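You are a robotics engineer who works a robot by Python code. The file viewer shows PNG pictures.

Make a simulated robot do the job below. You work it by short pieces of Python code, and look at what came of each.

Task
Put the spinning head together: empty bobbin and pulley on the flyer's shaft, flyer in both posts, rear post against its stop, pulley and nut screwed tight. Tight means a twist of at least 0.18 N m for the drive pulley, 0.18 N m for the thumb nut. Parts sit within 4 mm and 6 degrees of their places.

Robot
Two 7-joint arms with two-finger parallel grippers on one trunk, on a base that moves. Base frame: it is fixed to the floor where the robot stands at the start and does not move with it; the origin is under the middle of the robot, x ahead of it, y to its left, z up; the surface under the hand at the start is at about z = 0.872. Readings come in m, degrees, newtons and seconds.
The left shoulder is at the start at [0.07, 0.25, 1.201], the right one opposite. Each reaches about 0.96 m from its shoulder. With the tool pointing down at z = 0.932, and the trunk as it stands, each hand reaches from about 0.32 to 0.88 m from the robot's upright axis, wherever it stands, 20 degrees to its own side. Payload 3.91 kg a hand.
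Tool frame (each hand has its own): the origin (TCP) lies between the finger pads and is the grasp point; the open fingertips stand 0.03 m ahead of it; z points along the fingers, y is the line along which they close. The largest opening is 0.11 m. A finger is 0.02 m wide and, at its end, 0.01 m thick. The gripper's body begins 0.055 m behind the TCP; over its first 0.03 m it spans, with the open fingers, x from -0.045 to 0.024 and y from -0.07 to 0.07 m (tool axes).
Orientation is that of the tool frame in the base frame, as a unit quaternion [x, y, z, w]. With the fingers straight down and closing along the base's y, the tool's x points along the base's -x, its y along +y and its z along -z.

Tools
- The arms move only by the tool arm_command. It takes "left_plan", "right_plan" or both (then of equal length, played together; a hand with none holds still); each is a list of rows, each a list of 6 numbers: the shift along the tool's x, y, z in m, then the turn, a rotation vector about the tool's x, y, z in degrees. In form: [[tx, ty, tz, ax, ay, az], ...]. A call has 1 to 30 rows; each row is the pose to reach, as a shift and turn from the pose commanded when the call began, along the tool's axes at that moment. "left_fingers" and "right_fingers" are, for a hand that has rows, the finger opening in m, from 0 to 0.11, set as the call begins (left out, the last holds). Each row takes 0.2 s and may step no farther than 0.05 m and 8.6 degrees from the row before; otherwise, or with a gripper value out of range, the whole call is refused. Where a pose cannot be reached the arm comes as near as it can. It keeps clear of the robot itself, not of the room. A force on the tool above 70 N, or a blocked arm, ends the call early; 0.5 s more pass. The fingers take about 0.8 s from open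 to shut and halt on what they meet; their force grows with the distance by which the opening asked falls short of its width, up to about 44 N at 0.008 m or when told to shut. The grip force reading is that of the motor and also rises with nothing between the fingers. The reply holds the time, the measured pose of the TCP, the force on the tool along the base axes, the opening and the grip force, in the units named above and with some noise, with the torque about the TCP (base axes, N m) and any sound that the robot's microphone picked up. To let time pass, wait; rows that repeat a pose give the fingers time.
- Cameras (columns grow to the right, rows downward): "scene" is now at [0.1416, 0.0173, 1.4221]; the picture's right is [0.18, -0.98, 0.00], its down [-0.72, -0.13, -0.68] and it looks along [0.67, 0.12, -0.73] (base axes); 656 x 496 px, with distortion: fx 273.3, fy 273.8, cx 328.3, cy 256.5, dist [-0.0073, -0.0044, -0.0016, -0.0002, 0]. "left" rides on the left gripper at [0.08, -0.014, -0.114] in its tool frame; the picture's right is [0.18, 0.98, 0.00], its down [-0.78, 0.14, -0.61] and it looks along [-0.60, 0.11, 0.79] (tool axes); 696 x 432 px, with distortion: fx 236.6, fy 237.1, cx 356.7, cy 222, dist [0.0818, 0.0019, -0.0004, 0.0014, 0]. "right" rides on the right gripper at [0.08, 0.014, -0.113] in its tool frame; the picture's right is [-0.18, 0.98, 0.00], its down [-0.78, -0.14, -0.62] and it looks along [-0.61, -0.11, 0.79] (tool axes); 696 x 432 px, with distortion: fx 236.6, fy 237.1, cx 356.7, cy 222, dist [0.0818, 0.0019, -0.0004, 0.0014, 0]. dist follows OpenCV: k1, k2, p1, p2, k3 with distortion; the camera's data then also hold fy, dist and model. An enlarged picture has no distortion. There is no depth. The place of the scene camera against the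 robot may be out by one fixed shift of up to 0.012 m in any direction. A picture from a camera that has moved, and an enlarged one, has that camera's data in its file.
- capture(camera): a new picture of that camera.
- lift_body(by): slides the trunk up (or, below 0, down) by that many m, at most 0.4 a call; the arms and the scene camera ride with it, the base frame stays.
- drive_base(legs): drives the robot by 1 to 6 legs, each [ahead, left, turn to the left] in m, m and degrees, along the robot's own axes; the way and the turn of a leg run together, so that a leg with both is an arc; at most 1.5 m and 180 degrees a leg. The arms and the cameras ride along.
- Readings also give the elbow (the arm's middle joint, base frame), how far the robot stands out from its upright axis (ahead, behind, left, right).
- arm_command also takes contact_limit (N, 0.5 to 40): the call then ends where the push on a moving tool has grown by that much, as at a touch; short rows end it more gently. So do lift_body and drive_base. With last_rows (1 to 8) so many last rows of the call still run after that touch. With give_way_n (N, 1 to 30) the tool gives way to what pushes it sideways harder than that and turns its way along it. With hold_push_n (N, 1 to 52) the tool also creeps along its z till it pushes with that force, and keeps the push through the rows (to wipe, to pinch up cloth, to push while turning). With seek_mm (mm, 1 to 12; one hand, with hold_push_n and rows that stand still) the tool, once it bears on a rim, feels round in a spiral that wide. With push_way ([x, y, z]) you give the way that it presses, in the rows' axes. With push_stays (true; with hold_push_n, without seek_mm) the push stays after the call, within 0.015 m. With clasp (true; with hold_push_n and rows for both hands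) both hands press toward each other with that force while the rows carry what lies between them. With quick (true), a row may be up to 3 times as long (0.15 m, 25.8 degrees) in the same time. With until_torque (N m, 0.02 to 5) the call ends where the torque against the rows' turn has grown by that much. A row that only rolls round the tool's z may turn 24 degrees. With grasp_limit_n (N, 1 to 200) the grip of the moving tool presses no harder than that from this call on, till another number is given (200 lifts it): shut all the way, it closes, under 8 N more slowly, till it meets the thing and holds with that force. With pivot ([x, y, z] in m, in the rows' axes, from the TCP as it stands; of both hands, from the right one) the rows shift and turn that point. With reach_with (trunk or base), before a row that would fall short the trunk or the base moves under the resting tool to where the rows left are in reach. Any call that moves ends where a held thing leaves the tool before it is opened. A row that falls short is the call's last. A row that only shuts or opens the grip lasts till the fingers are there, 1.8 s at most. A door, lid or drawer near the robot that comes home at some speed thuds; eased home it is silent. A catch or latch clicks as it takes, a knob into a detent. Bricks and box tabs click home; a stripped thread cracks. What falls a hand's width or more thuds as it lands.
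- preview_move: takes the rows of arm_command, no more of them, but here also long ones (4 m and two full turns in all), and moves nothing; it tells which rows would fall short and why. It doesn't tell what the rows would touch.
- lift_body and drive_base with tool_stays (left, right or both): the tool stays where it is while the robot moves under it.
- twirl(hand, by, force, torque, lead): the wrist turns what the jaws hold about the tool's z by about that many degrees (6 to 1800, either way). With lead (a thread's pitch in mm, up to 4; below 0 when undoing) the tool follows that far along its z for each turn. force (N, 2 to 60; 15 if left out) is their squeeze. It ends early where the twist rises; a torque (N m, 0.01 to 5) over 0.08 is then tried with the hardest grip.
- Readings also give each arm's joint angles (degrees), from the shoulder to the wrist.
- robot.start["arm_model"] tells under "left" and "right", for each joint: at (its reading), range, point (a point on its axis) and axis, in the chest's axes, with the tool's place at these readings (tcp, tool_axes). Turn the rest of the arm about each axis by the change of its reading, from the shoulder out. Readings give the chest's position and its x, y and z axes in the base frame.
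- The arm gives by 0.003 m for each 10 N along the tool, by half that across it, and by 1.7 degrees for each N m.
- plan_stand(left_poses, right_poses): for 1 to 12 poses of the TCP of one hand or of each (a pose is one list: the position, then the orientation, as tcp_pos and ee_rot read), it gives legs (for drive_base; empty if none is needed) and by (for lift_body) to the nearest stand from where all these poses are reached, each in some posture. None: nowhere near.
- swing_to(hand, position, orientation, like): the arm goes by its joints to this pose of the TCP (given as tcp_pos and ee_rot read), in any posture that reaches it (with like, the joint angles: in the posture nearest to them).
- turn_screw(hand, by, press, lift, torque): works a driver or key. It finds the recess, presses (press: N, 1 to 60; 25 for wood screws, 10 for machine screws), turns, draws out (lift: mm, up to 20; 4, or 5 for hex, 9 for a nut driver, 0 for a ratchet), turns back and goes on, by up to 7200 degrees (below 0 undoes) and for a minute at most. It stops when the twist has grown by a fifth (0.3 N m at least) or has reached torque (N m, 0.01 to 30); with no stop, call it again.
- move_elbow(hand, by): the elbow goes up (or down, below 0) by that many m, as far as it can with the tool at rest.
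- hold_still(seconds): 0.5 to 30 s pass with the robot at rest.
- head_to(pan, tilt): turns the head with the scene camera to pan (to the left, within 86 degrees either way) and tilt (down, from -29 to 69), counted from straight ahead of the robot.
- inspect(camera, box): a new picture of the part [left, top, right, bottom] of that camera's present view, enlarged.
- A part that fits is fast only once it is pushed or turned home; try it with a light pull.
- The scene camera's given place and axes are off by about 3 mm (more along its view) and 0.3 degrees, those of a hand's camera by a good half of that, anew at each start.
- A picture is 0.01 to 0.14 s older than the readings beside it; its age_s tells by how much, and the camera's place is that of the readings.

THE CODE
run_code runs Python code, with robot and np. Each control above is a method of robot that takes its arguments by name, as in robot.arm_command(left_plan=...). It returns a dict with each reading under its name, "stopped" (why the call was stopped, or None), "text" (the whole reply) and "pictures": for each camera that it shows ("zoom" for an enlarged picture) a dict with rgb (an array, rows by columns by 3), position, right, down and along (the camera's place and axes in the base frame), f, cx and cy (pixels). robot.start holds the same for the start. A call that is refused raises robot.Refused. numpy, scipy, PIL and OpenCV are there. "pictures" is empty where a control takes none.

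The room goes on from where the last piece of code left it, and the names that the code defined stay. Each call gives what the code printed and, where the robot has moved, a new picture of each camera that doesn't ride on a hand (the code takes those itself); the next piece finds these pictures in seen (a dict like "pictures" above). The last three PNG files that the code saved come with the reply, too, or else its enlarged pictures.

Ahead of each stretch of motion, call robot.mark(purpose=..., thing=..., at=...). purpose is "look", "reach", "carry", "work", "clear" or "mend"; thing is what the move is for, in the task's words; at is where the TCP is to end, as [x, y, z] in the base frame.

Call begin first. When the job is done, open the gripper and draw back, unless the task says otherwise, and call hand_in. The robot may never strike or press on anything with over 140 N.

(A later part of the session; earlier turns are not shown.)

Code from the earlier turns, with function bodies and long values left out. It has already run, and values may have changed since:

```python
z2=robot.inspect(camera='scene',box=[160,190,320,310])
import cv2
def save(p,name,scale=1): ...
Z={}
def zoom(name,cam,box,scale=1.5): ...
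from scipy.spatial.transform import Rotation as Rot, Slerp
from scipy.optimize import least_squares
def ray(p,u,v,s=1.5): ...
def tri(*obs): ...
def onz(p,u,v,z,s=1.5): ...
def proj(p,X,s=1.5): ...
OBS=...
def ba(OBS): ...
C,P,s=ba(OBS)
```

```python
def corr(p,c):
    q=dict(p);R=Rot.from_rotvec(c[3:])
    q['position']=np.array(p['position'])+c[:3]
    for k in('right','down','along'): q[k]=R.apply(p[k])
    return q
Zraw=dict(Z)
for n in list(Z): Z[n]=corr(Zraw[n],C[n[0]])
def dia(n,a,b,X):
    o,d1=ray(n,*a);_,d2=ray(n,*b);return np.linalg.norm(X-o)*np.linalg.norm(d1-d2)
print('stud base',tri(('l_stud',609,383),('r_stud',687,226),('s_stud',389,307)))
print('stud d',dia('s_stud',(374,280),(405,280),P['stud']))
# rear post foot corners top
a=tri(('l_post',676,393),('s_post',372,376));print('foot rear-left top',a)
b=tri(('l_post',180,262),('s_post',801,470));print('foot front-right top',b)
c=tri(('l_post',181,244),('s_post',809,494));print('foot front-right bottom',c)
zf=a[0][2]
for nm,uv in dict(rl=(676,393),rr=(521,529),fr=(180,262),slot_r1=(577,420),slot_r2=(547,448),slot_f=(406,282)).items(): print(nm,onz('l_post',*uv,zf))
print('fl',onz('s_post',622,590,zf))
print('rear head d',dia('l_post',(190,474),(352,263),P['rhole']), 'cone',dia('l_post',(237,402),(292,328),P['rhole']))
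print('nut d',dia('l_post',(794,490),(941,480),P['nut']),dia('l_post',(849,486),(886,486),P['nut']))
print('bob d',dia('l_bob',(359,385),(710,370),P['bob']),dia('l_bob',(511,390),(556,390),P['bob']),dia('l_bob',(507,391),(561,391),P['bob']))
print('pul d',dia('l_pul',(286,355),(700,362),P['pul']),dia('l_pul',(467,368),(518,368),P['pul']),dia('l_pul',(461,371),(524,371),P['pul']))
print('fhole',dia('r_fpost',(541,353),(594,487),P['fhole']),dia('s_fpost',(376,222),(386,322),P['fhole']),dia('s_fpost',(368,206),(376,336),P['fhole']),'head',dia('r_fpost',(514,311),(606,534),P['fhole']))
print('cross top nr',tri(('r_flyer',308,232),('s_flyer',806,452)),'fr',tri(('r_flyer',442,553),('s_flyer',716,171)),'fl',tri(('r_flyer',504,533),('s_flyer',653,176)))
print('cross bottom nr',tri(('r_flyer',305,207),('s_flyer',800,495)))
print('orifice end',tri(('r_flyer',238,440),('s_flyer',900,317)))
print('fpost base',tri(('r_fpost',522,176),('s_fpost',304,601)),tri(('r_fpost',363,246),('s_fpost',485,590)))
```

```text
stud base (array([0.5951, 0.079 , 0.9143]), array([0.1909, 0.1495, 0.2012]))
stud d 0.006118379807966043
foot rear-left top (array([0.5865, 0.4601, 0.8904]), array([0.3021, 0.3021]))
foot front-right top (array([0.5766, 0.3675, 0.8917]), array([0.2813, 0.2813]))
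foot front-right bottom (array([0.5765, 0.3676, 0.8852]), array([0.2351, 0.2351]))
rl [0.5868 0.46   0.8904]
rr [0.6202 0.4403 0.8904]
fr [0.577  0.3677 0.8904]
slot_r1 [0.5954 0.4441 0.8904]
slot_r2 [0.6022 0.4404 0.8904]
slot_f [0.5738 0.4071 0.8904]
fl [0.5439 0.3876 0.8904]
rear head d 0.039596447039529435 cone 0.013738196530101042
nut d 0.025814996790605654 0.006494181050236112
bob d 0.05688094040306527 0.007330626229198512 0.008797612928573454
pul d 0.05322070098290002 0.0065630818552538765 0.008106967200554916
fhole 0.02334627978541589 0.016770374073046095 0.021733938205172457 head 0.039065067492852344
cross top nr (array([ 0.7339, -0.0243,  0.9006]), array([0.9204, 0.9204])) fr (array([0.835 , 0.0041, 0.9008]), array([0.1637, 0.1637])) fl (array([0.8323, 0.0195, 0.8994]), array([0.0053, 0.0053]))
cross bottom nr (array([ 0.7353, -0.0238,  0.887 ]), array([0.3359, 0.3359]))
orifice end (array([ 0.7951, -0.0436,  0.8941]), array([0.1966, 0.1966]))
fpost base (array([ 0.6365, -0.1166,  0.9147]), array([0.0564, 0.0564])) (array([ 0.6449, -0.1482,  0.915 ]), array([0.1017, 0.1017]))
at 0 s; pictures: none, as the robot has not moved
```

```python
zc=0.8925
tip=onz('s_flyer',86,372,zc);oe=onz('s_flyer',902,317,zc)
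fa=(tip-oe)/np.linalg.norm(tip-oe);print('tip',tip,'oe',oe,np.linalg.norm(tip-oe),np.degrees(np.arctan2(fa[1],fa[0])))
fb=np.cross(fa,[0,0,1.]) # away from robot
def F(X): return np.array([(X-oe)@fa,(X-oe)@fb,X[2]])*1000
for nm,uv,z in [('thr1',(225,363),zc),('thr2',(303,358),zc),('shaft root',(692,331),zc),('cross top nr',(806,452),.9005),('cross top nl',(733,456),.9005),('cross top fr',(716,171),.9005),('cross top fl',(653,176),.9005),('near arm end top near',(377,482),.8985),('near arm end top far',(374,456),.8985),('near arm end bot near',(379,523),.8865),('far arm end top far',(323,200),.8985),('far arm end top near',(325,224),.8985),('far arm end bot near',(329,262),.8865)]:
    print(nm,F(onz('s_flyer',*uv,z)))
for nm,uv,z in [('cross top nr',(308,232),.9005),('cross top nl',(383,207),.9005),('fr',(442,553),.9005),('fl',(504,533),.9005),('shaft',(700,273),zc),('shaft',(450,361),zc),('ori',(238,440),zc)]:
    print('R',nm,F(onz('r_flyer',*uv,z)))
for n in ['hn1','hn3','hf1','hf4']: print(n,F(P[n]))
print('shaft d',dia('s_flyer',(500,332),(501,358),oe+fa*.1),dia('s_flyer',(150,357),(151,380),tip),'orif d',dia('s_flyer',(850,288),(853,354),oe))
ba_=P['stud']-P['fhole'];ba_[2]=0;print(np.linalg.norm(ba_));ba_/=np.linalg.norm(ba_);bb=np.cross(ba_,[0,0,1.]);print(np.degrees(np.arctan2(ba_[1],ba_[0])))
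def B(X): return np.array([(X-P['fhole'])@ba_,(X-P['fhole'])@bb,X[2]])*1000
for n in ['stud','st_nr','st_nl','st_fr','st_fl']: print(n,B(P[n]))
print(B(np.array([ 0.6365, -0.1166,  0.9147])),B(np.array([ 0.6449, -0.1482,  0.915 ])))
print('board',B(onz('s_stud',135,190,.9145)),B(onz('s_stud',983,134,.9145)),B(onz('s_stud',160,470,.9145)),B(onz('s_stud',983,420,.9145)))
# bobbin
print('bob bottom',onz('l_bob',520,222,.890), 'core',dia('s_bob',(460,446),(575,403),P['bob']-[0,0,.05]))
print('mat',tri(('l_stud',777,36),('s_stud',145,643)))
print('pul lower front',tri(('l_pul',492,371),('s_pul',444,402)))
print('full bobbin',onz(corr(z2['pictures']['zoom'],C['s']),549,48,.9731,1))
```

```text
tip [0.7412 0.1458 0.8925] oe [ 0.797  -0.0444  0.8925] 0.1982132615417054 106.35944769635778
thr1 [164.9401  -0.1335 892.5   ]
thr2 [146.1901  -0.227  892.5   ]
shaft root [ 51.6485   0.0564 892.5   ]
cross top nr [ 37.5013 -53.8534 900.5   ]
cross top nl [ 54.4027 -53.4809 900.5   ]
cross top fr [ 35.762   50.7776 900.5   ]
cross top fl [ 51.8179  50.3943 900.5   ]
near arm end top near [136.1539 -51.6826 898.5   ]
near arm end top far [135.5649 -42.918  898.5   ]
near arm end bot near [135.2588 -52.6096 886.5   ]
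far arm end top far [134.537   51.8137 898.5   ]
far arm end top near [135.3223  42.3399 898.5   ]
far arm end bot near [133.8922  42.32   886.5   ]
R cross top nr [ 36.4466 -55.6709 900.5   ]
R cross top nl [ 53.4764 -54.5097 900.5   ]
R fr [ 35.7347  50.2653 900.5   ]
R fl [ 51.4197  50.7456 900.5   ]
R shaft [113.5297   1.1171 892.5   ]
R shaft [ 54.5791  -0.2133 892.5   ]
R ori [  1.2353  -0.1182 892.5   ]
hn1 [ 68.5769 -47.5697 902.9871]
hn3 [ 96.4775 -47.0887 902.6282]
hf1 [ 67.5435  51.1199 902.9515]
hf4 [109.0542  51.0914 902.9154]
shaft d 0.006198148884173705 0.0054408962330206815 orif d 0.01592685658226314
0.19857309485764627
105.6259596806238
stud [198.5731  -0.     933.7361]
st_nr [116.8807 -21.1029 919.5267]
st_nl [128.5462 -20.8267 919.556 ]
st_fr [117.3273  21.4114 920.576 ]
st_fl [128.5393  21.6658 920.5637]
[ -1.2083 -12.8034 914.7   ] [-33.903  -13.2255 915.    ]
board [247.301   37.0454 914.5   ] [ 67.6464  37.44   914.5   ] [246.9348 -38.4614 914.5   ] [ 85.7818 -40.2865 914.5   ]
bob bottom [0.4862 0.363  0.89  ] core 0.020126123978932473
mat (array([0.5234, 0.1146, 0.8875]), array([0.0152, 0.0152]))
pul lower front (array([0.7012, 0.35  , 0.898 ]), array([0.099, 0.099]))
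full bobbin [0.734  0.221  0.9731]
at 0 s; pictures: none, as the robot has not moved
```

```python
zoom('s_rh','scene',[390,60,560,210]);zoom('s_thr','scene',[318,215,345,235]);zoom('s_lh','scene',[40,85,220,225])
```

```text
at 0 s; pictures: s_rh.png, s_thr.png, s_lh.png
```

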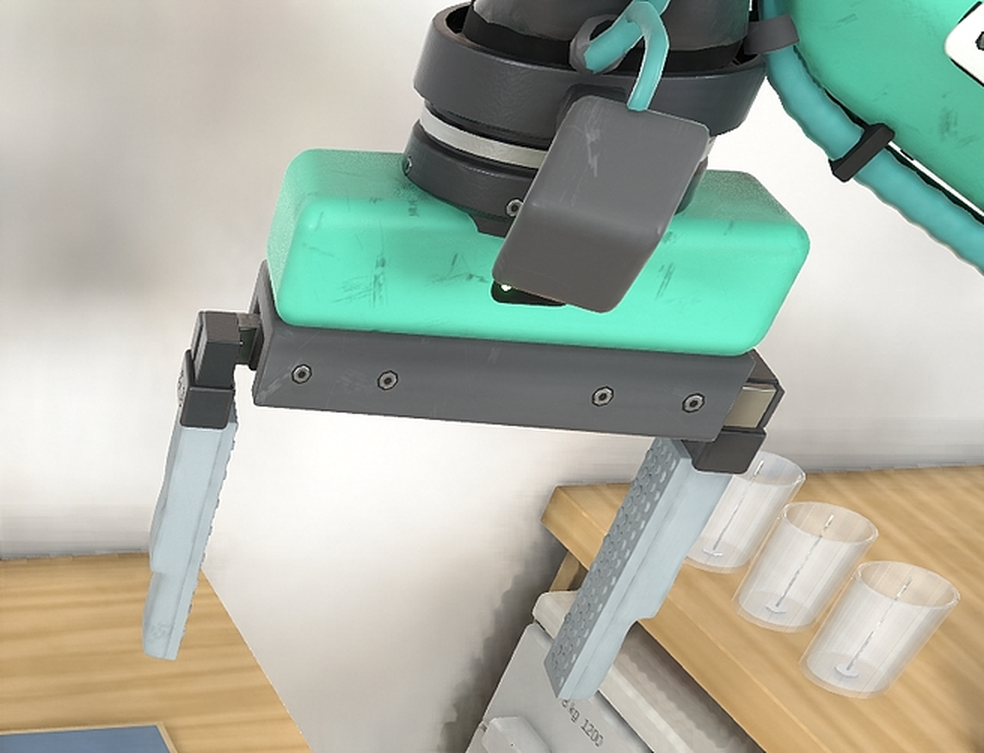

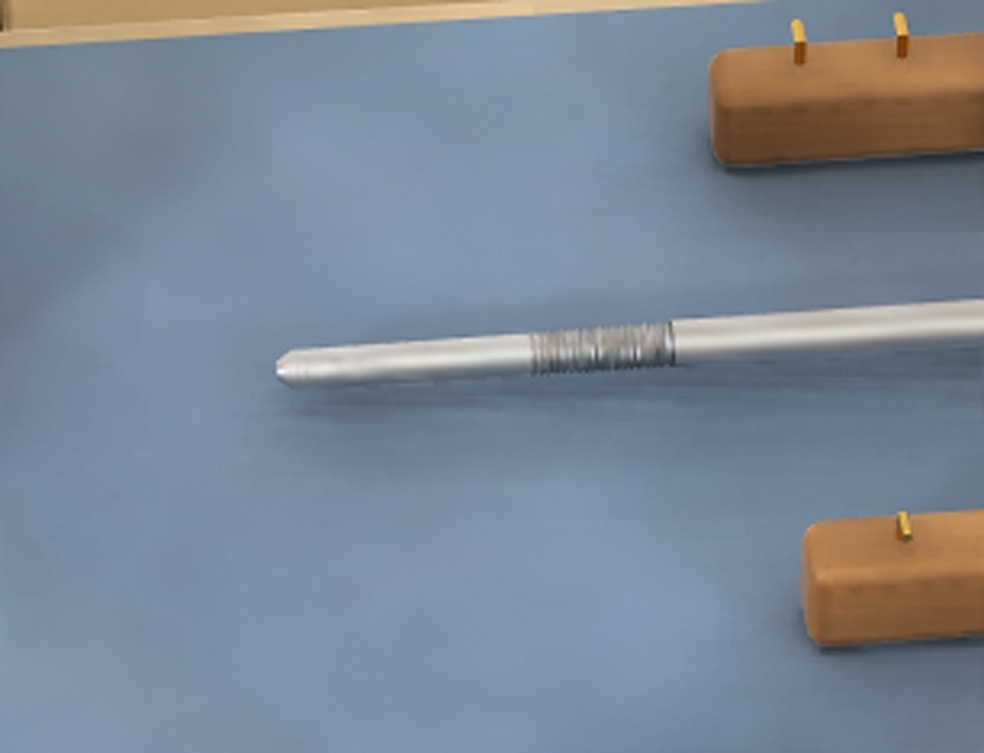

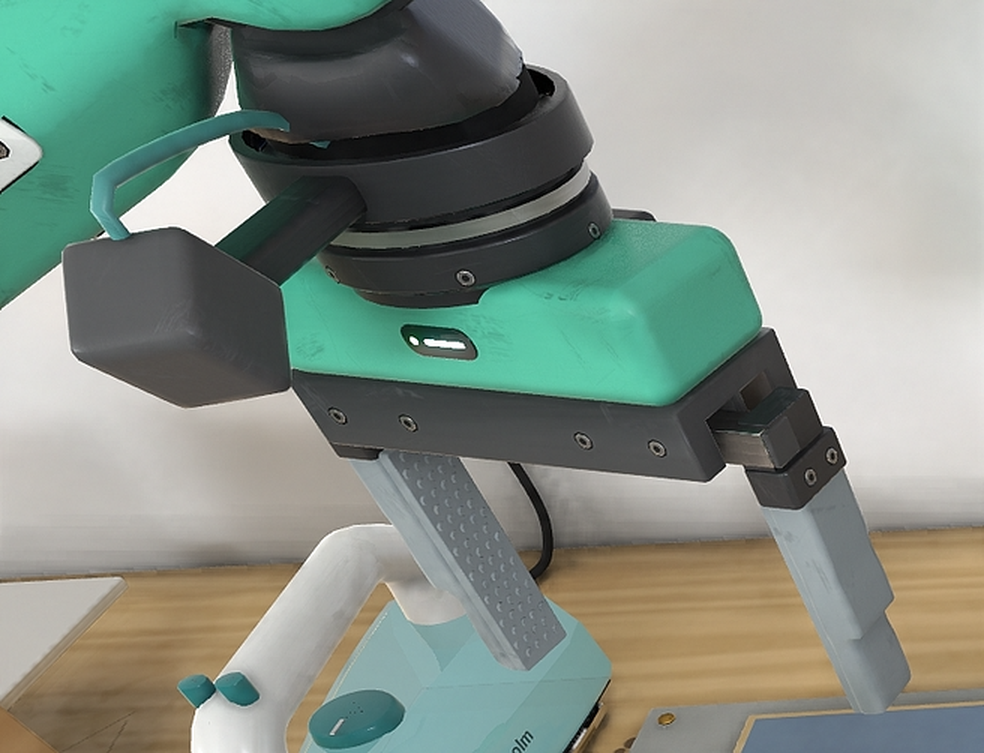

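```python
AM=robot.start['arm_model']
S=dict(robot.start)
def fk(h,q,st=None,dz=0):
    st=st or S
    m=AM[h];R=np.eye(3);t=np.zeros(3);pts=[]
    for i in range(7):
        p=np.array(m['point'][i]);a=np.array(m['axis'][i]);a/=np.linalg.norm(a)
        pts.append(R@p+t)
        Ri=Rot.from_rotvec(a*np.radians(q[i]-m['at'][i])).as_matrix()
        t=t+R@(p-Ri@p);R=R@Ri
    Cx=np.array(st['chest axes']).T;c=np.array(st['chest position'])+[0,0,dz]
    return Cx@(R@np.array(m['tcp'])+t)+c,Cx@R@np.array(m['tool_axes']).T,np.array(pts)@Cx.T+c
def ik(h,p,R,q0,dz=0,w=0.002):
    rg=np.array(AM[h]['range']);q0=np.clip(q0,rg[:,0]+.01,rg[:,1]-.01)
    def r(q):
        pp,RR,_=fk(h,q,dz=dz)
        return np.r_[(pp-p)*100,Rot.from_matrix(RR@R.T).as_rotvec()*20,(q-q0)*w]
    s=least_squares(r,q0,bounds=(rg[:,0],rg[:,1]))
    return s.x,np.linalg.norm(s.fun[:6])
def Rxz(x,z):
    z=np.array(z,float);z/=np.linalg.norm(z);x=np.array(x,float);x-=z*(x@z);x/=np.linalg.norm(x)
    return np.stack([x,np.cross(z,x),z],1)
def hd(a): return np.array([np.cos(np.radians(a)),np.sin(np.radians(a)),0])
UP=np.array([0,0,1.]);DN=-UP
for h in('left','right'): print(fk(h,S[h+'_joint angles'])[0],S[h+'_tcp_pos'])
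def chain(h,poses,dz=0,q=None):
    q=np.array(S[h+'_joint angles']) if q is None else q
    p0,R0,_=fk(h,q,dz=dz)
    for nm,p,R in poses:
        sl=Slerp([0,1],Rot.from_matrix([R0,R]));e=0
        for t in np.linspace(0,1,6)[1:]:
            q,ee=ik(h,p0+(np.array(p)-p0)*t,sl(t).as_matrix(),q,dz);e=max(e,ee)
        print(h,nm,q.round(0),round(e,3),'elbow',fk(h,q,dz=dz)[2][3].round(2));p0=np.array(p);R0=R
g=oe+fa*0.08;g[2]=0.916
for sg in (1,-1):
    chain('right',[('grasp',g,Rxz(sg*fa,DN)),('up',[0.58,0.15,1.05],Rxz(sg*UP,hd(70))),('ins',P['fhole']+ba_*0.045+[0,0,.025],Rxz(sg*ba_,DN))])
chain('left',[('bob',[.488,.364,.985],Rxz(hd(180),DN)),('over',[.585,.175,1.28],Rxz(hd(180),DN)),('pul',[.70,.35,.915],Rxz(hd(180),DN)),('over',[.585,.175,1.15],Rxz(hd(180),DN)),('post',[.57,.39,.965],Rxz(hd(59),DN-0.5*hd(59))),('set',[.61,.025,1.0],Rxz(ba_,DN-.5*ba_)),('nut',[.597,.499,.915],Rxz(hd(180),DN)),('stud',[.595,.079,.955],Rxz(hd(105),DN))])
```

```text
[0.4495 0.3435 1.1677] [0.4558, 0.3449, 1.1649]
[ 0.5237 -0.1029  1.2083] [0.5285, -0.1031, 1.2062]
right grasp [  81.  -12.  -80.   20. -104.   85.  -74.] 0.003 elbow [ 0.45 -0.15  1.14]
right up [  38.   10.  -48.  101. -116.   30.  -23.] 0.001 elbow [ 0.32 -0.31  0.9 ]
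right ins [  77.   21.  -71.   85. -104.  103.  -45.] 0.0 elbow [ 0.44 -0.37  1.12]
right grasp [ 109.   -4. -147.   79. -105.   24. -172.] 13.935 elbow [ 0.45 -0.21  1.32]
right up [  62.   22.  -79.  101. -164.    7. -132.] 10.278 elbow [ 0.41 -0.38  1.03]
right ins [ 121.   18. -147.  102. -164.   -7. -124.] 15.389 elbow [ 0.41 -0.37  1.39]
left bob [ 67.  69. -67. 118.  84. -95.  46.] 0.0 elbow [0.22 0.62 1.15]
left over [ 107.   33.  -75.   87.  105. -115.   59.] 0.0 elbow [0.4  0.45 1.31]
left pul [ 79.  43. -86.  72.  84. -84.  29.] 0.0 elbow [0.37 0.51 1.15]
left over [  97.   38.  -79.   97.   98. -104.   61.] 0.0 elbow [0.4  0.48 1.25]
left post [ 71.  62. -73.  87. 107. -93. -97.] 0.001 elbow [0.27 0.59 1.14]
left set [ 77.  30. -77.  98.  84. -71.  -9.] 0.0 elbow [0.42 0.43 1.13]
left nut [ 73.  66. -81.  86.  84. -83.  20.] 0.0 elbow [0.25 0.61 1.15]
left stud [ 80.  27. -85.  94.  81. -91.  -8.] 0.0 elbow [0.43 0.41 1.14]
at 0 s; pictures: none, as the robot has not moved
```

```python
def meas(h,st=None):
    st=st or S
    return np.array(st[h+'_tcp_pos']),Rot.from_quat(st[h+'_ee_rot']).as_matrix()
CMD={h:meas(h) for h in('left','right')}
def rel(h,p,R):
    p0,R0=CMD[h]
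    return [float(v) for v in np.r_[R0.T@(np.array(p)-p0),np.degrees(Rot.from_matrix(R0.T@R).as_rotvec())]]
def dense(h,wps,blend=0.04):
    pts=[CMD[h]]+[(np.array(p,float),R) for p,R in wps]
    L=[max(np.linalg.norm(b[0]-a[0]),np.degrees(Rot.from_matrix(a[1].T@b[1]).magnitude())*0.05/8.6,1e-6) for a,b in zip(pts,pts[1:])]
    s=np.r_[0,np.cumsum(L)];N=600;u=np.linspace(0,s[-1],N)
    Pp=np.stack([np.interp(u,s,[p[0][k] for p in pts]) for k in range(3)],1)
    Q=Slerp(s,Rot.from_matrix([p[1] for p in pts]))(np.clip(u,0,s[-1])).as_quat()
    for i in range(1,N):
        if Q[i]@Q[i-1]<0: Q[i]*=-1
    if len(wps)>1:
        k=int(min(blend,0.9*L[0],0.9*L[-1])/s[-1]*N)
        if k>0:
            def sm(A):
                E=np.vstack([2*A[0]-A[k:0:-1],A,2*A[-1]-A[-2:-k-2:-1]]);w=np.hanning(2*k+3)[1:-1];w/=w.sum()
                return np.stack([np.convolve(E[:,j],w,'valid') for j in range(A.shape[1])],1)
            Pp=sm(Pp);Q=sm(Q)
    return Pp,Q,s[-1]
def prof(n,a=0.25):
    t=np.linspace(0,1,n+1)[1:];v=1/(1-a)
    return np.where(t<a,v*t*t/(2*a),np.where(t>1-a,1-v*(1-t)**2/(2*a),v*(t-a/2)))
def plan(W,step=0.04,n=None,blend=0.04):
    D={h:dense(h,w,blend) for h,w in W.items()}
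    n=n or max(2,int(np.ceil(max(d[2] for d in D.values())/0.75/step)))
    out={}
    for h,(Pp,Q,L) in D.items():
        f=prof(n)*(len(Pp)-1);ix=np.arange(len(Pp))
        out[h]=[(np.array([np.interp(x,ix,Pp[:,k]) for k in range(3)]),Rot.from_quat([np.interp(x,ix,Q[:,k]) for k in range(4)]).as_matrix()) for x in f]
    return out
def show(hs=('left','right')):
    print('t',S['time'],'stopped:',S['stopped'],'chest',S['chest position'])
    for h in hs:
        p,R=meas(h)
        print(h,p,'err mm',((p-CMD[h][0])*1000).round(1),'deg',np.degrees(Rot.from_matrix(R@CMD[h][1].T).as_rotvec()).round(2),'F',S[h+'_wrist_force'],'T',S[h+'_torque'],'gap',S[h+'_finger_gap'],S[h+'_gripper_force'],'q',S[h+'_joint angles'])
    ex=[l for l in S['text'].split('\n') if not l.startswith(('left_','right_','time','trunk','robot x','stands','chest','head'))]
    if ex: print(ex)
def upd(r):
    S.update(r);return r
def go(left=None,right=None,step=0.04,n=None,blend=0.04,hold=0,quiet=False,**kw):
    W={h:w for h,w in(('left',left),('right',right)) if w is not None}
    T=plan(W,step,n,blend)
    for h in T: T[h]+= [T[h][-1]]*hold
    N=len(next(iter(T.values())))
    for i in range(0,N,30):
        r=upd(robot.arm_command(**{h+'_plan':[rel(h,*x) for x in T[h][i:i+30]] for h in T},**kw))
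        for h in T: CMD[h]=T[h][i:i+30][-1] if not r['stopped'] else meas(h)
        if r['stopped']: break
    if not quiet: show(tuple(T))
    return r
def pv(h,wps):
    print(robot.preview_move(**{h+'_plan':[rel(h,*w) for w in wps]})['text'])
g=oe+fa*0.085;g[2]=0.916
Rg=Rxz(fa,DN)
pv('right',[(g+[0,0,.06],Rg),(g,Rg),(g+[0,0,.05],Rg),([.545,.17,1.03],Rxz(UP,hd(70))),(P['fhole']+ba_*0.05+[0,0,.025],Rxz(ba_,DN))])
pv('left',[([.488,.364,1.04],Rxz(hd(170),DN)),([.488,.364,.99],Rxz(hd(170),DN)),([.553,.193,1.27],Rxz(hd(170),DN)),([.553,.193,1.1],Rxz(hd(170),DN))])
s0=corr(robot.start['pictures']['scene'],C['s'])
for uv in [(0,342),(320,320),(492,303),(418,172)]: print(onz(s0,*uv,.872,1))
```

```text
every row is in reach
every row is in reach
[0.2646 0.7537 0.872 ]
[0.4461 0.0911 0.872 ]
[ 0.5626 -0.298   0.872 ]
[ 1.1281 -0.1475  0.872 ]
at 0 s; pictures: scene
```

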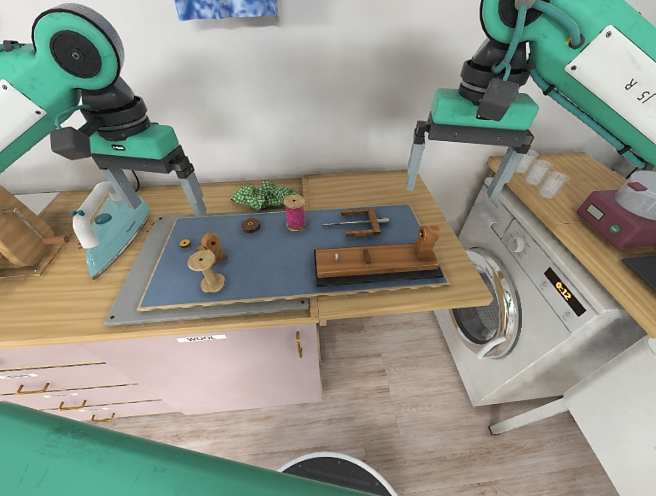

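```python
robot.mark(purpose='reach',thing='flyer (right hand) and empty bobbin (left hand)',at=[float(v) for v in g])
RL=Rxz(hd(170),DN)
go(right=[(g+[-.01,0,.13],Rg),(g+[0,0,.055],Rg)],left=[([.4883,.3637,1.04],RL)],left_fingers=0.08)
def cap(name,cam,scale=1.5):
    p=robot.capture(camera=cam)['pictures'][cam];Z[name]=p;save(p,name+'.png',scale);return p
cap('r1','right');cap('l1','left')
```

```text
t 4.7 stopped: None chest [0.0047, 0.0018, 1.2005]
left [0.4862 0.3612 1.043 ] err mm [-2.1 -2.5  3. ] deg [-0.33  0.14  0.02] F [0.2, 0.6, 0.7] T [-0.02, 0.01, 0.0] gap 0.0801 0.0 q [78.5, 70.1, -71.0, 118.7, 90.6, -98.8, 38.1]
right [0.7724 0.0376 0.9712] err mm [-0.7  0.4  0.2] deg [ 0.02 -0.16  0.06] F [0.3, -0.9, -0.2] T [-0.01, 0.02, 0.0] gap 0.11 0.1 q [88.2, -7.7, -94.2, 30.4, -87.6, 86.2, -68.4]
["left joints allow a turn about the tool's z of: [210.0, -130.0]", "right joints allow a turn about the tool's z of: [240.0, -100.0]"]
at 5 s; pictures: scene, r1.png, l1.png
```

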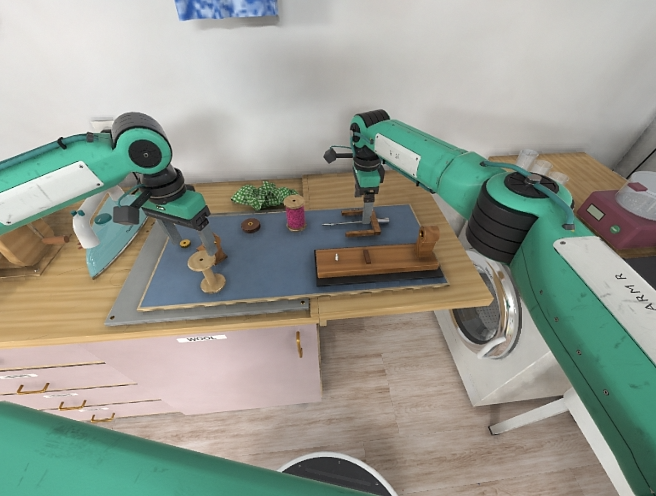

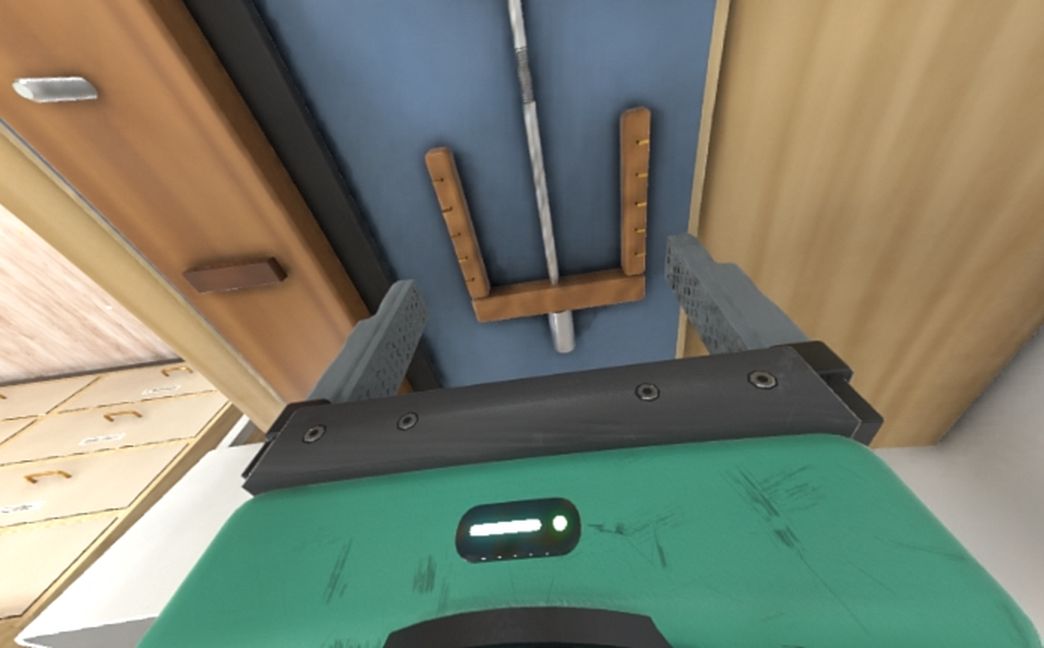

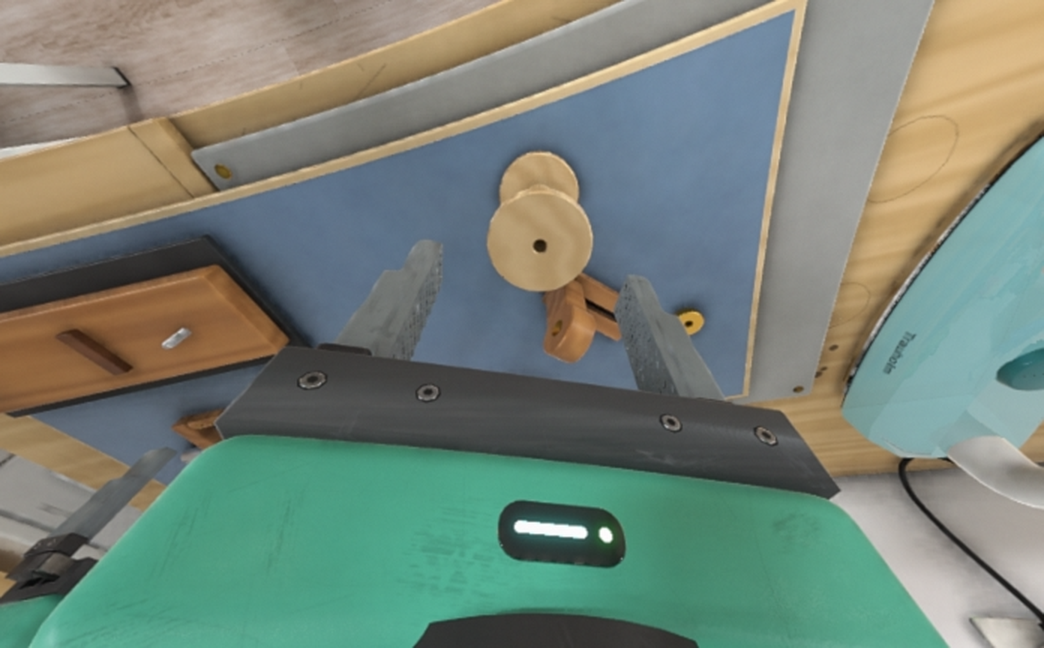

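```python
CMD['left']=meas('left');CMD['right']=meas('right')
ST={}
def zoom(name,cam,box,scale=1.5):
    r=robot.inspect(camera=cam,box=box);p=r['pictures']['zoom']
    Z[name]=p;ST[name]={h:meas(h) for h in('left','right')}
    save(p,name+'.png',scale)
    return p
zoom('r1_fl','right',[225,55,525,241]);zoom('r1_thr','right',[305,20,395,76]);zoom('r1_stud','right',[0,32,90,88])
```

```text
at 5 s; pictures: r1_fl.png, r1_thr.png, r1_stud.png
```

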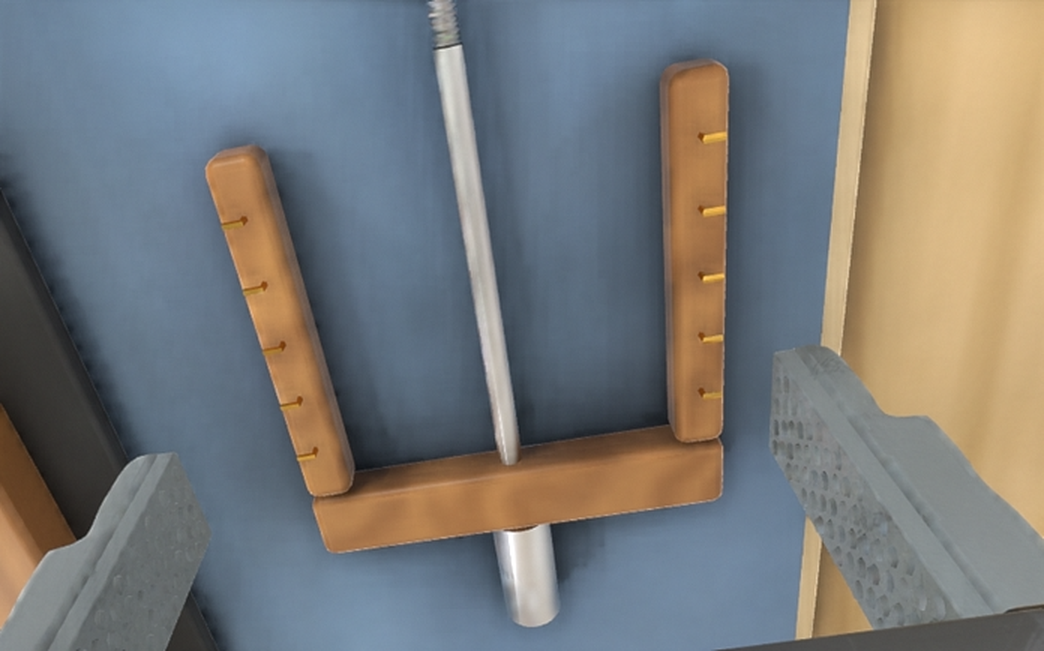

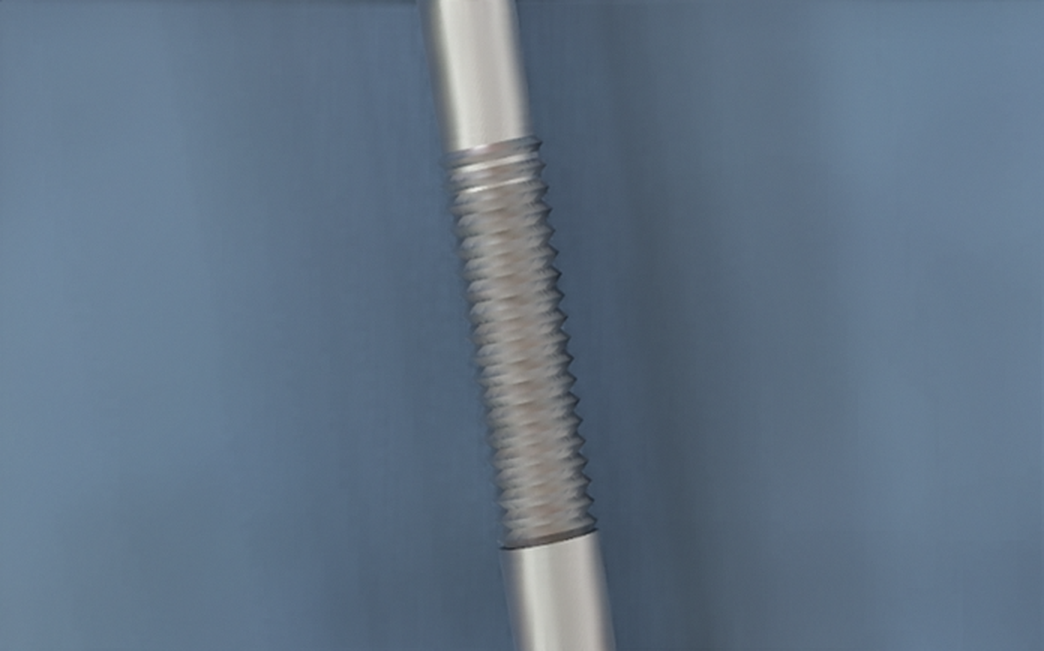

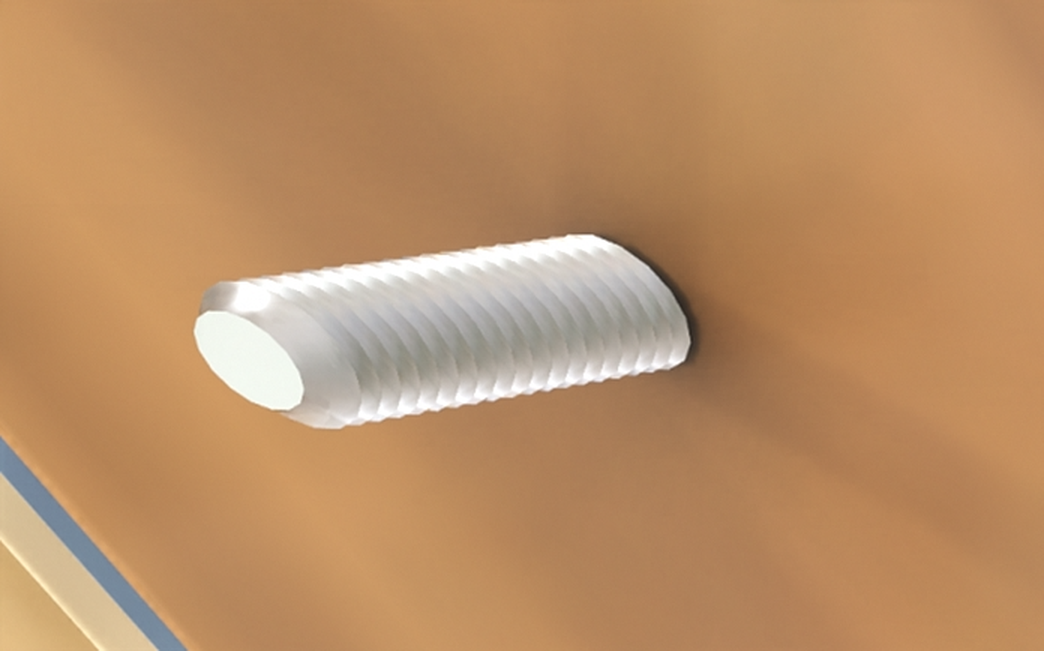

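```python
zoom('l1_bob','left',[260,90,450,208]);zoom('l1_post','left',[350,170,480,251]);zoom('l1_stud','left',[25,185,145,260])
```

```text
at 5 s; pictures: l1_bob.png, l1_post.png, l1_stud.png
```

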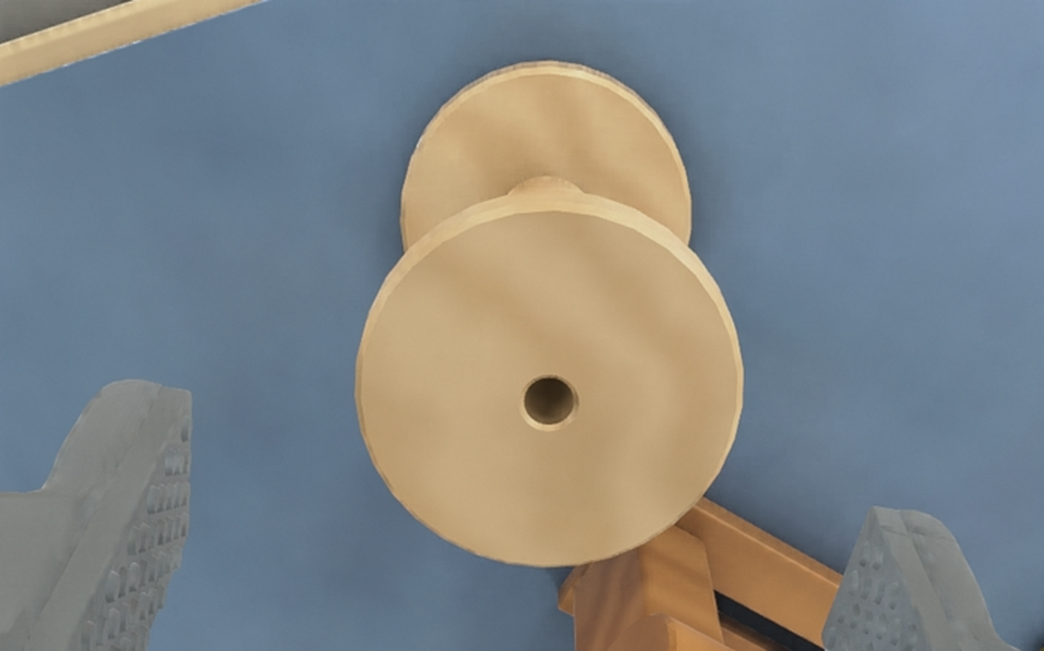

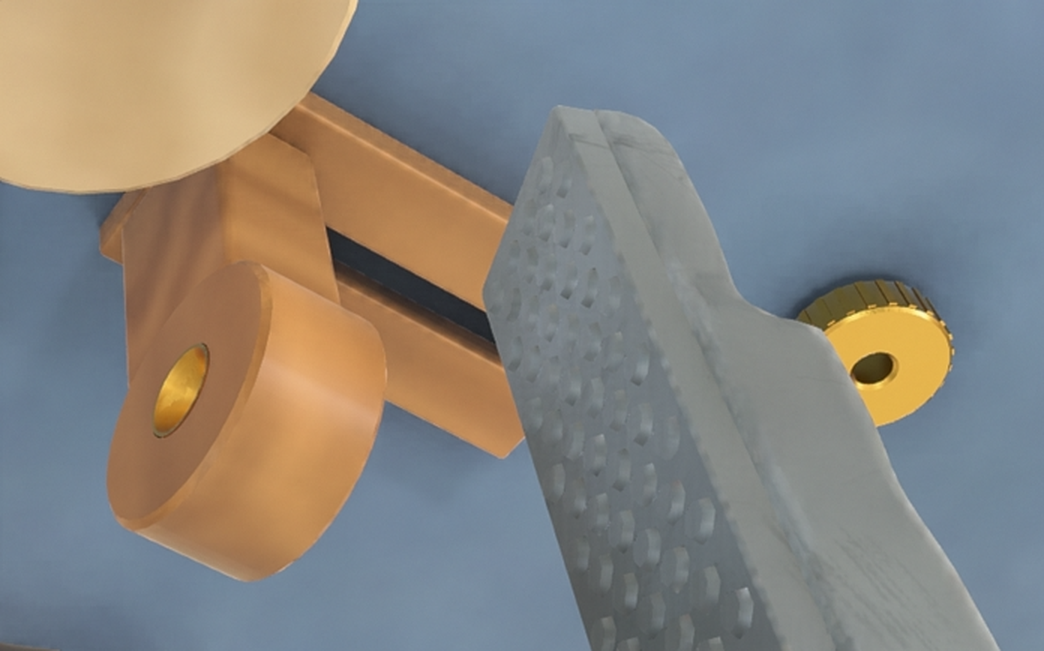

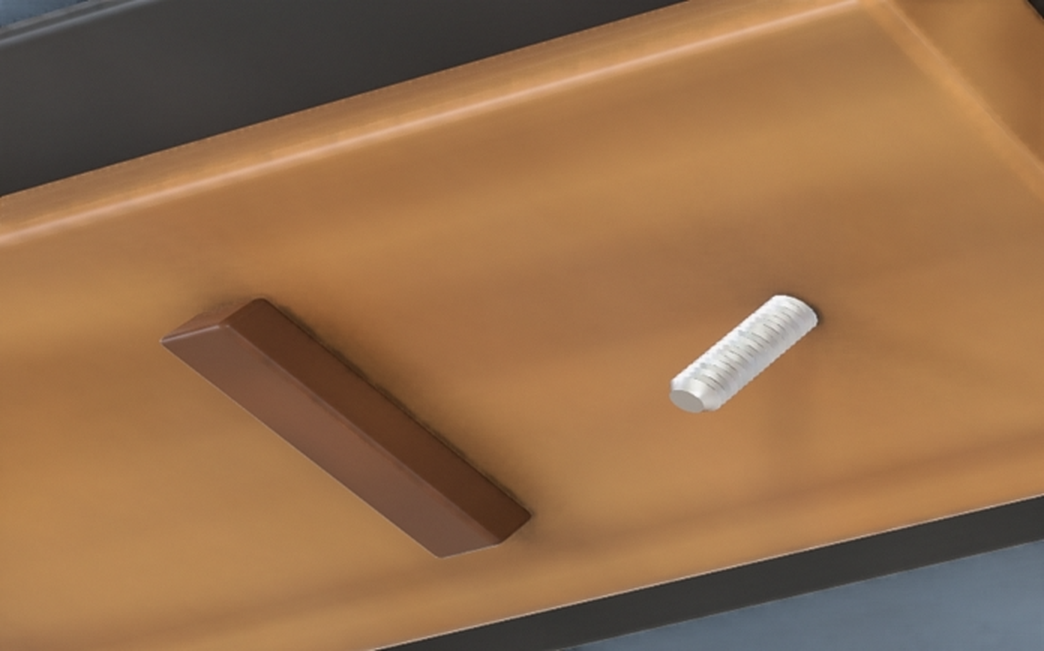

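```python
zoom('l1_g','left',[190,130,530,341]);zoom('r1_g','right',[190,130,530,341]);zoom('r1_stop','right',[105,150,205,212])
```

```text
at 5 s; pictures: l1_g.png, r1_g.png, r1_stop.png
```

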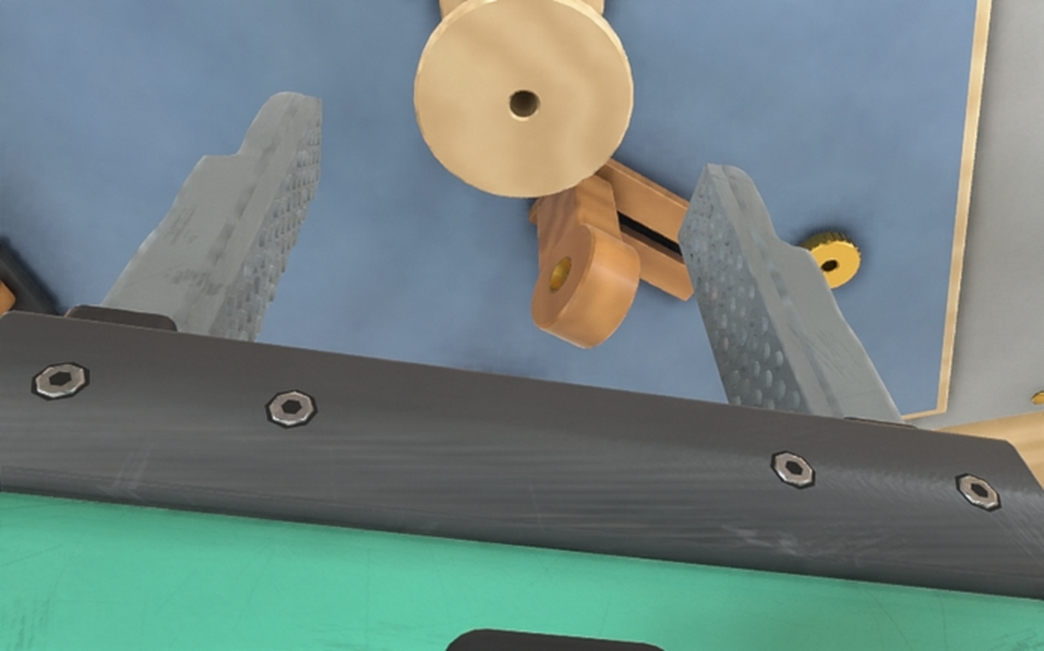

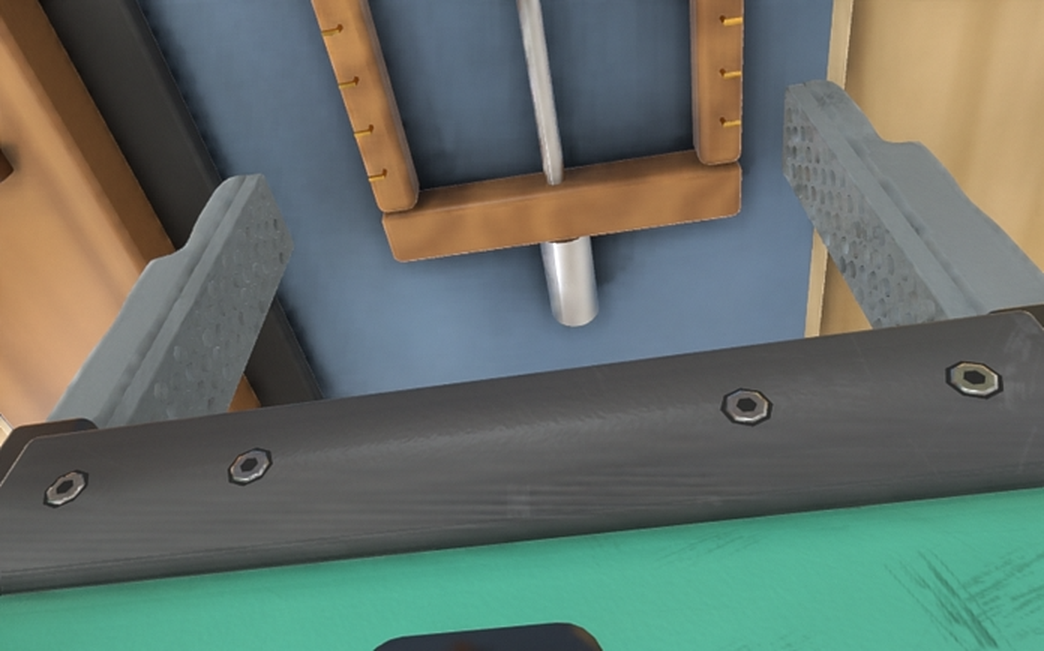

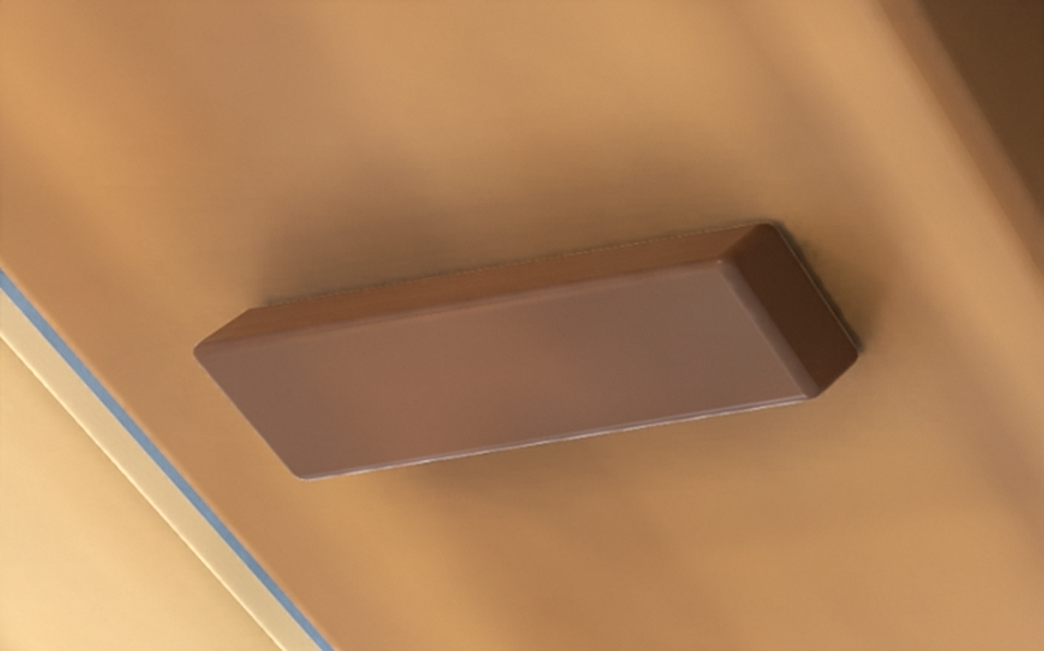

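```python
for n in Z:
    if n not in Zraw: Zraw[n]=Z[n]
def camR(p):
    M=np.stack([p['right'],p['down'],p['along']],1);U,_,Vt=np.linalg.svd(M);return U@Vt
def corr2(p,c):  # correction in camera axes
    M=camR(p);q=dict(p);q['position']=np.array(p['position'])+M@c[:3];M2=M@Rot.from_rotvec(c[3:]).as_matrix()
    q['right'],q['down'],q['along']=M2.T;return q
OBS['stud']+=[('r1_stud',249,360),('l1_stud',687,401)]
OBS['bob']+=[('l1_bob',549,403)]
OBS['nut']+=[('l1_post',874,371)]
OBS['rhole']+=[('l1_post',181,390)]
OBS['st_nr']+=[('l1_stud',161,342),('r1_stop',300,478)]
OBS['st_nl']+=[('l1_stud',226,325),('r1_stop',195,353)]
OBS['st_fr']+=[('l1_stud',440,558),('r1_stop',810,399)]
OBS['st_fl']+=[('l1_stud',500,544),('r1_stop',724,262)]
OBS['hn1']+=[('r1_fl',297,459)];OBS['hn3']+=[('r1_fl',262,353)];OBS['hf1']+=[('r1_fl',721,395)];OBS['hf4']+=[('r1_fl',725,211)]
OBS['foot_rr']=[('l_post',521,529),('l1_post',503,458)]
OBS['foot_fr']=[('l_post',180,262),('l1_post',101,253),('s_post',801,470)]
# tool-fixed marks: name -> (picture,u,v,side,gap)
TOBS={'sa':[('l1_g',60,380,-1,0),('l1_g',979,491,1,0),('r1_g',66,488,-1,0),('r1_g',974,378,1,0)],
'sb':[('l1_g',291,408,-1,0),('l1_g',793,468,1,0),('r1_g',250,466,-1,0),('r1_g',747,405,1,0)],
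'tipA':[('l1_bob',190,390,-1,.08),('l1_bob',872,507,1,.08),('r1_fl',176,454,-1,.11),('r1_fl',774,353,1,.11)]}
def ba2():
    names=list(OBS);X0=np.array([tri(*OBS[n])[0] for n in names])
    sig={'s':(0.007,0.3),'l':(0.0017,0.17),'r':(0.0017,0.17)}
    T0=np.array([[.015,.048,-.063],[.015,.027,-.063],[.009,0,.03]])
    def res(x):
        r=[];C={c:x[6*i:6*i+6] for i,c in enumerate('slr')}
        for c in 'slr': r+=list(C[c][:3]/sig[c][0])+list(np.degrees(C[c][3:])/sig[c][1])
        T=x[18:27].reshape(3,3);X=x[27:].reshape(-1,3)
        cz={}
        def cp(n):
            if n not in cz: cz[n]=corr2(Zraw[n],C[n[0]])
            return cz[n]
        for n,Pn in zip(names,X):
            for ob in OBS[n]:
                o,d=ray(cp(ob[0]),*ob[1:]);r+=list(np.cross(Pn-o,d)/(0.0002+0.0005*np.linalg.norm(Pn-o)))
        for t,n in zip(T,TOBS):
            for pic,u,v,sd,gap in TOBS[n]:
                p,R=ST[pic]['left' if pic[0]=='l' else 'right'];o,d=ray(cp(pic),u,v)
                r+=list(np.cross(p+R@np.array([t[0],sd*(t[1]+gap/2),t[2]])-o,d)/0.00025)
        r+=[(T[2,0]-.0095)/.001,T[2,1]/.0007,(T[2,2]-.03)/.002]
        return np.array(r)
    s=least_squares(res,np.r_[np.zeros(18),T0.ravel(),X0.ravel()],x_scale=0.001)
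    return {c:s.x[6*i:6*i+6] for i,c in enumerate('slr')},dict(zip(names,s.x[27:].reshape(-1,3))),s
C2,P,s=ba2()
for c in C2: print(c,C2[c][:3]*1000,np.degrees(C2[c][3:]))
print(s.x[18:27].reshape(3,3),s.cost)
for n in P: print(n,P[n])
for n in Z: Z[n]=corr2(Zraw[n],C2[n[0]])
def tool(h,X,st=None):
    p,R=st[h] if st else meas(h);return (np.array(X)-p)@R*1000
for nm,a,b in [('cross nr',(330,552),(806,452)),('cross fr',(721,498),(716,171)),('cross fl',(722,443),(653,176)),('cross nl',(313,503),(733,456)),('hook base n5',(245,219),(428,464)),('hook base f5',(701,135),(371,206))]:
    X,e=tri(('r1_fl',*a),('s_flyer',*b));print(nm,X,e,tool('right',X))
for a,b in [((492,148),(531,355)),((548,537),(675,343))]:
    X,e=tri(('r1_thr',*a),('s_thr',*b));print('thr',X,e,tool('right',X))
```

```text
s [ 2.6271 -2.0019  6.2276] [-0.1634 -0.0642 -0.0227]
l [-1.8916  1.7817  1.4618] [-0.1534  0.3701 -0.1152]
r [0.2975 0.5448 1.8117] [-0.0956 -0.0558 -0.0042]
[[ 0.0224  0.046  -0.0647]
 [ 0.0221  0.0254 -0.0644]
 [ 0.0092  0.0005  0.028 ]] 39.70758840576782
pul [0.7059 0.3514 0.8954]
stud [0.599  0.0789 0.932 ]
st_nr [ 0.6005 -0.0053  0.9184]
st_nl [0.5976 0.0057 0.9184]
st_fr [0.6417 0.0066 0.919 ]
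st_fl [0.6389 0.0174 0.9188]
bob [0.4902 0.3639 0.9734]
nut [0.5992 0.4999 0.8951]
rhole [0.5625 0.378  0.9512]
fhole [ 0.6512 -0.1121  0.9829]
hn1 [0.7336 0.008  0.9038]
hn3 [0.7261 0.0347 0.9038]
hf1 [0.8321 0.0348 0.9009]
hf4 [0.8211 0.0748 0.9003]
foot_rr [0.619  0.4399 0.8956]
foot_fr [0.5795 0.3684 0.8911]
cross nr [ 0.7409 -0.0239  0.8972] [0.2078 0.2078] [-50.0148 -47.8035  73.8515]
cross fr [0.8424 0.0043 0.8971] [0.298 0.298] [-51.6764  57.5032  74.2934]
cross fl [0.8381 0.0198 0.8965] [0.3613 0.3613] [-35.6386  57.8077  74.8469]
cross nl [ 0.7362 -0.0077  0.8977] [0.1359 0.1359] [-33.173  -47.6884  73.3706]
hook base n5 [0.7219 0.0613 0.8964] [0.1492 0.1492] [ 37.0185 -41.9264  74.6462]
hook base f5 [0.8133 0.0875 0.8968] [0.0448 0.0448] [36.294  53.1018 74.5339]
thr [0.7566 0.1143 0.8887] [0.2585 0.2585] [78.0503  6.2964 82.4617]
thr [0.7615 0.0963 0.8895] [0.0078 0.0078] [59.3961  5.8621 81.6805]
at 5 s; pictures: none, as the robot has not moved
```

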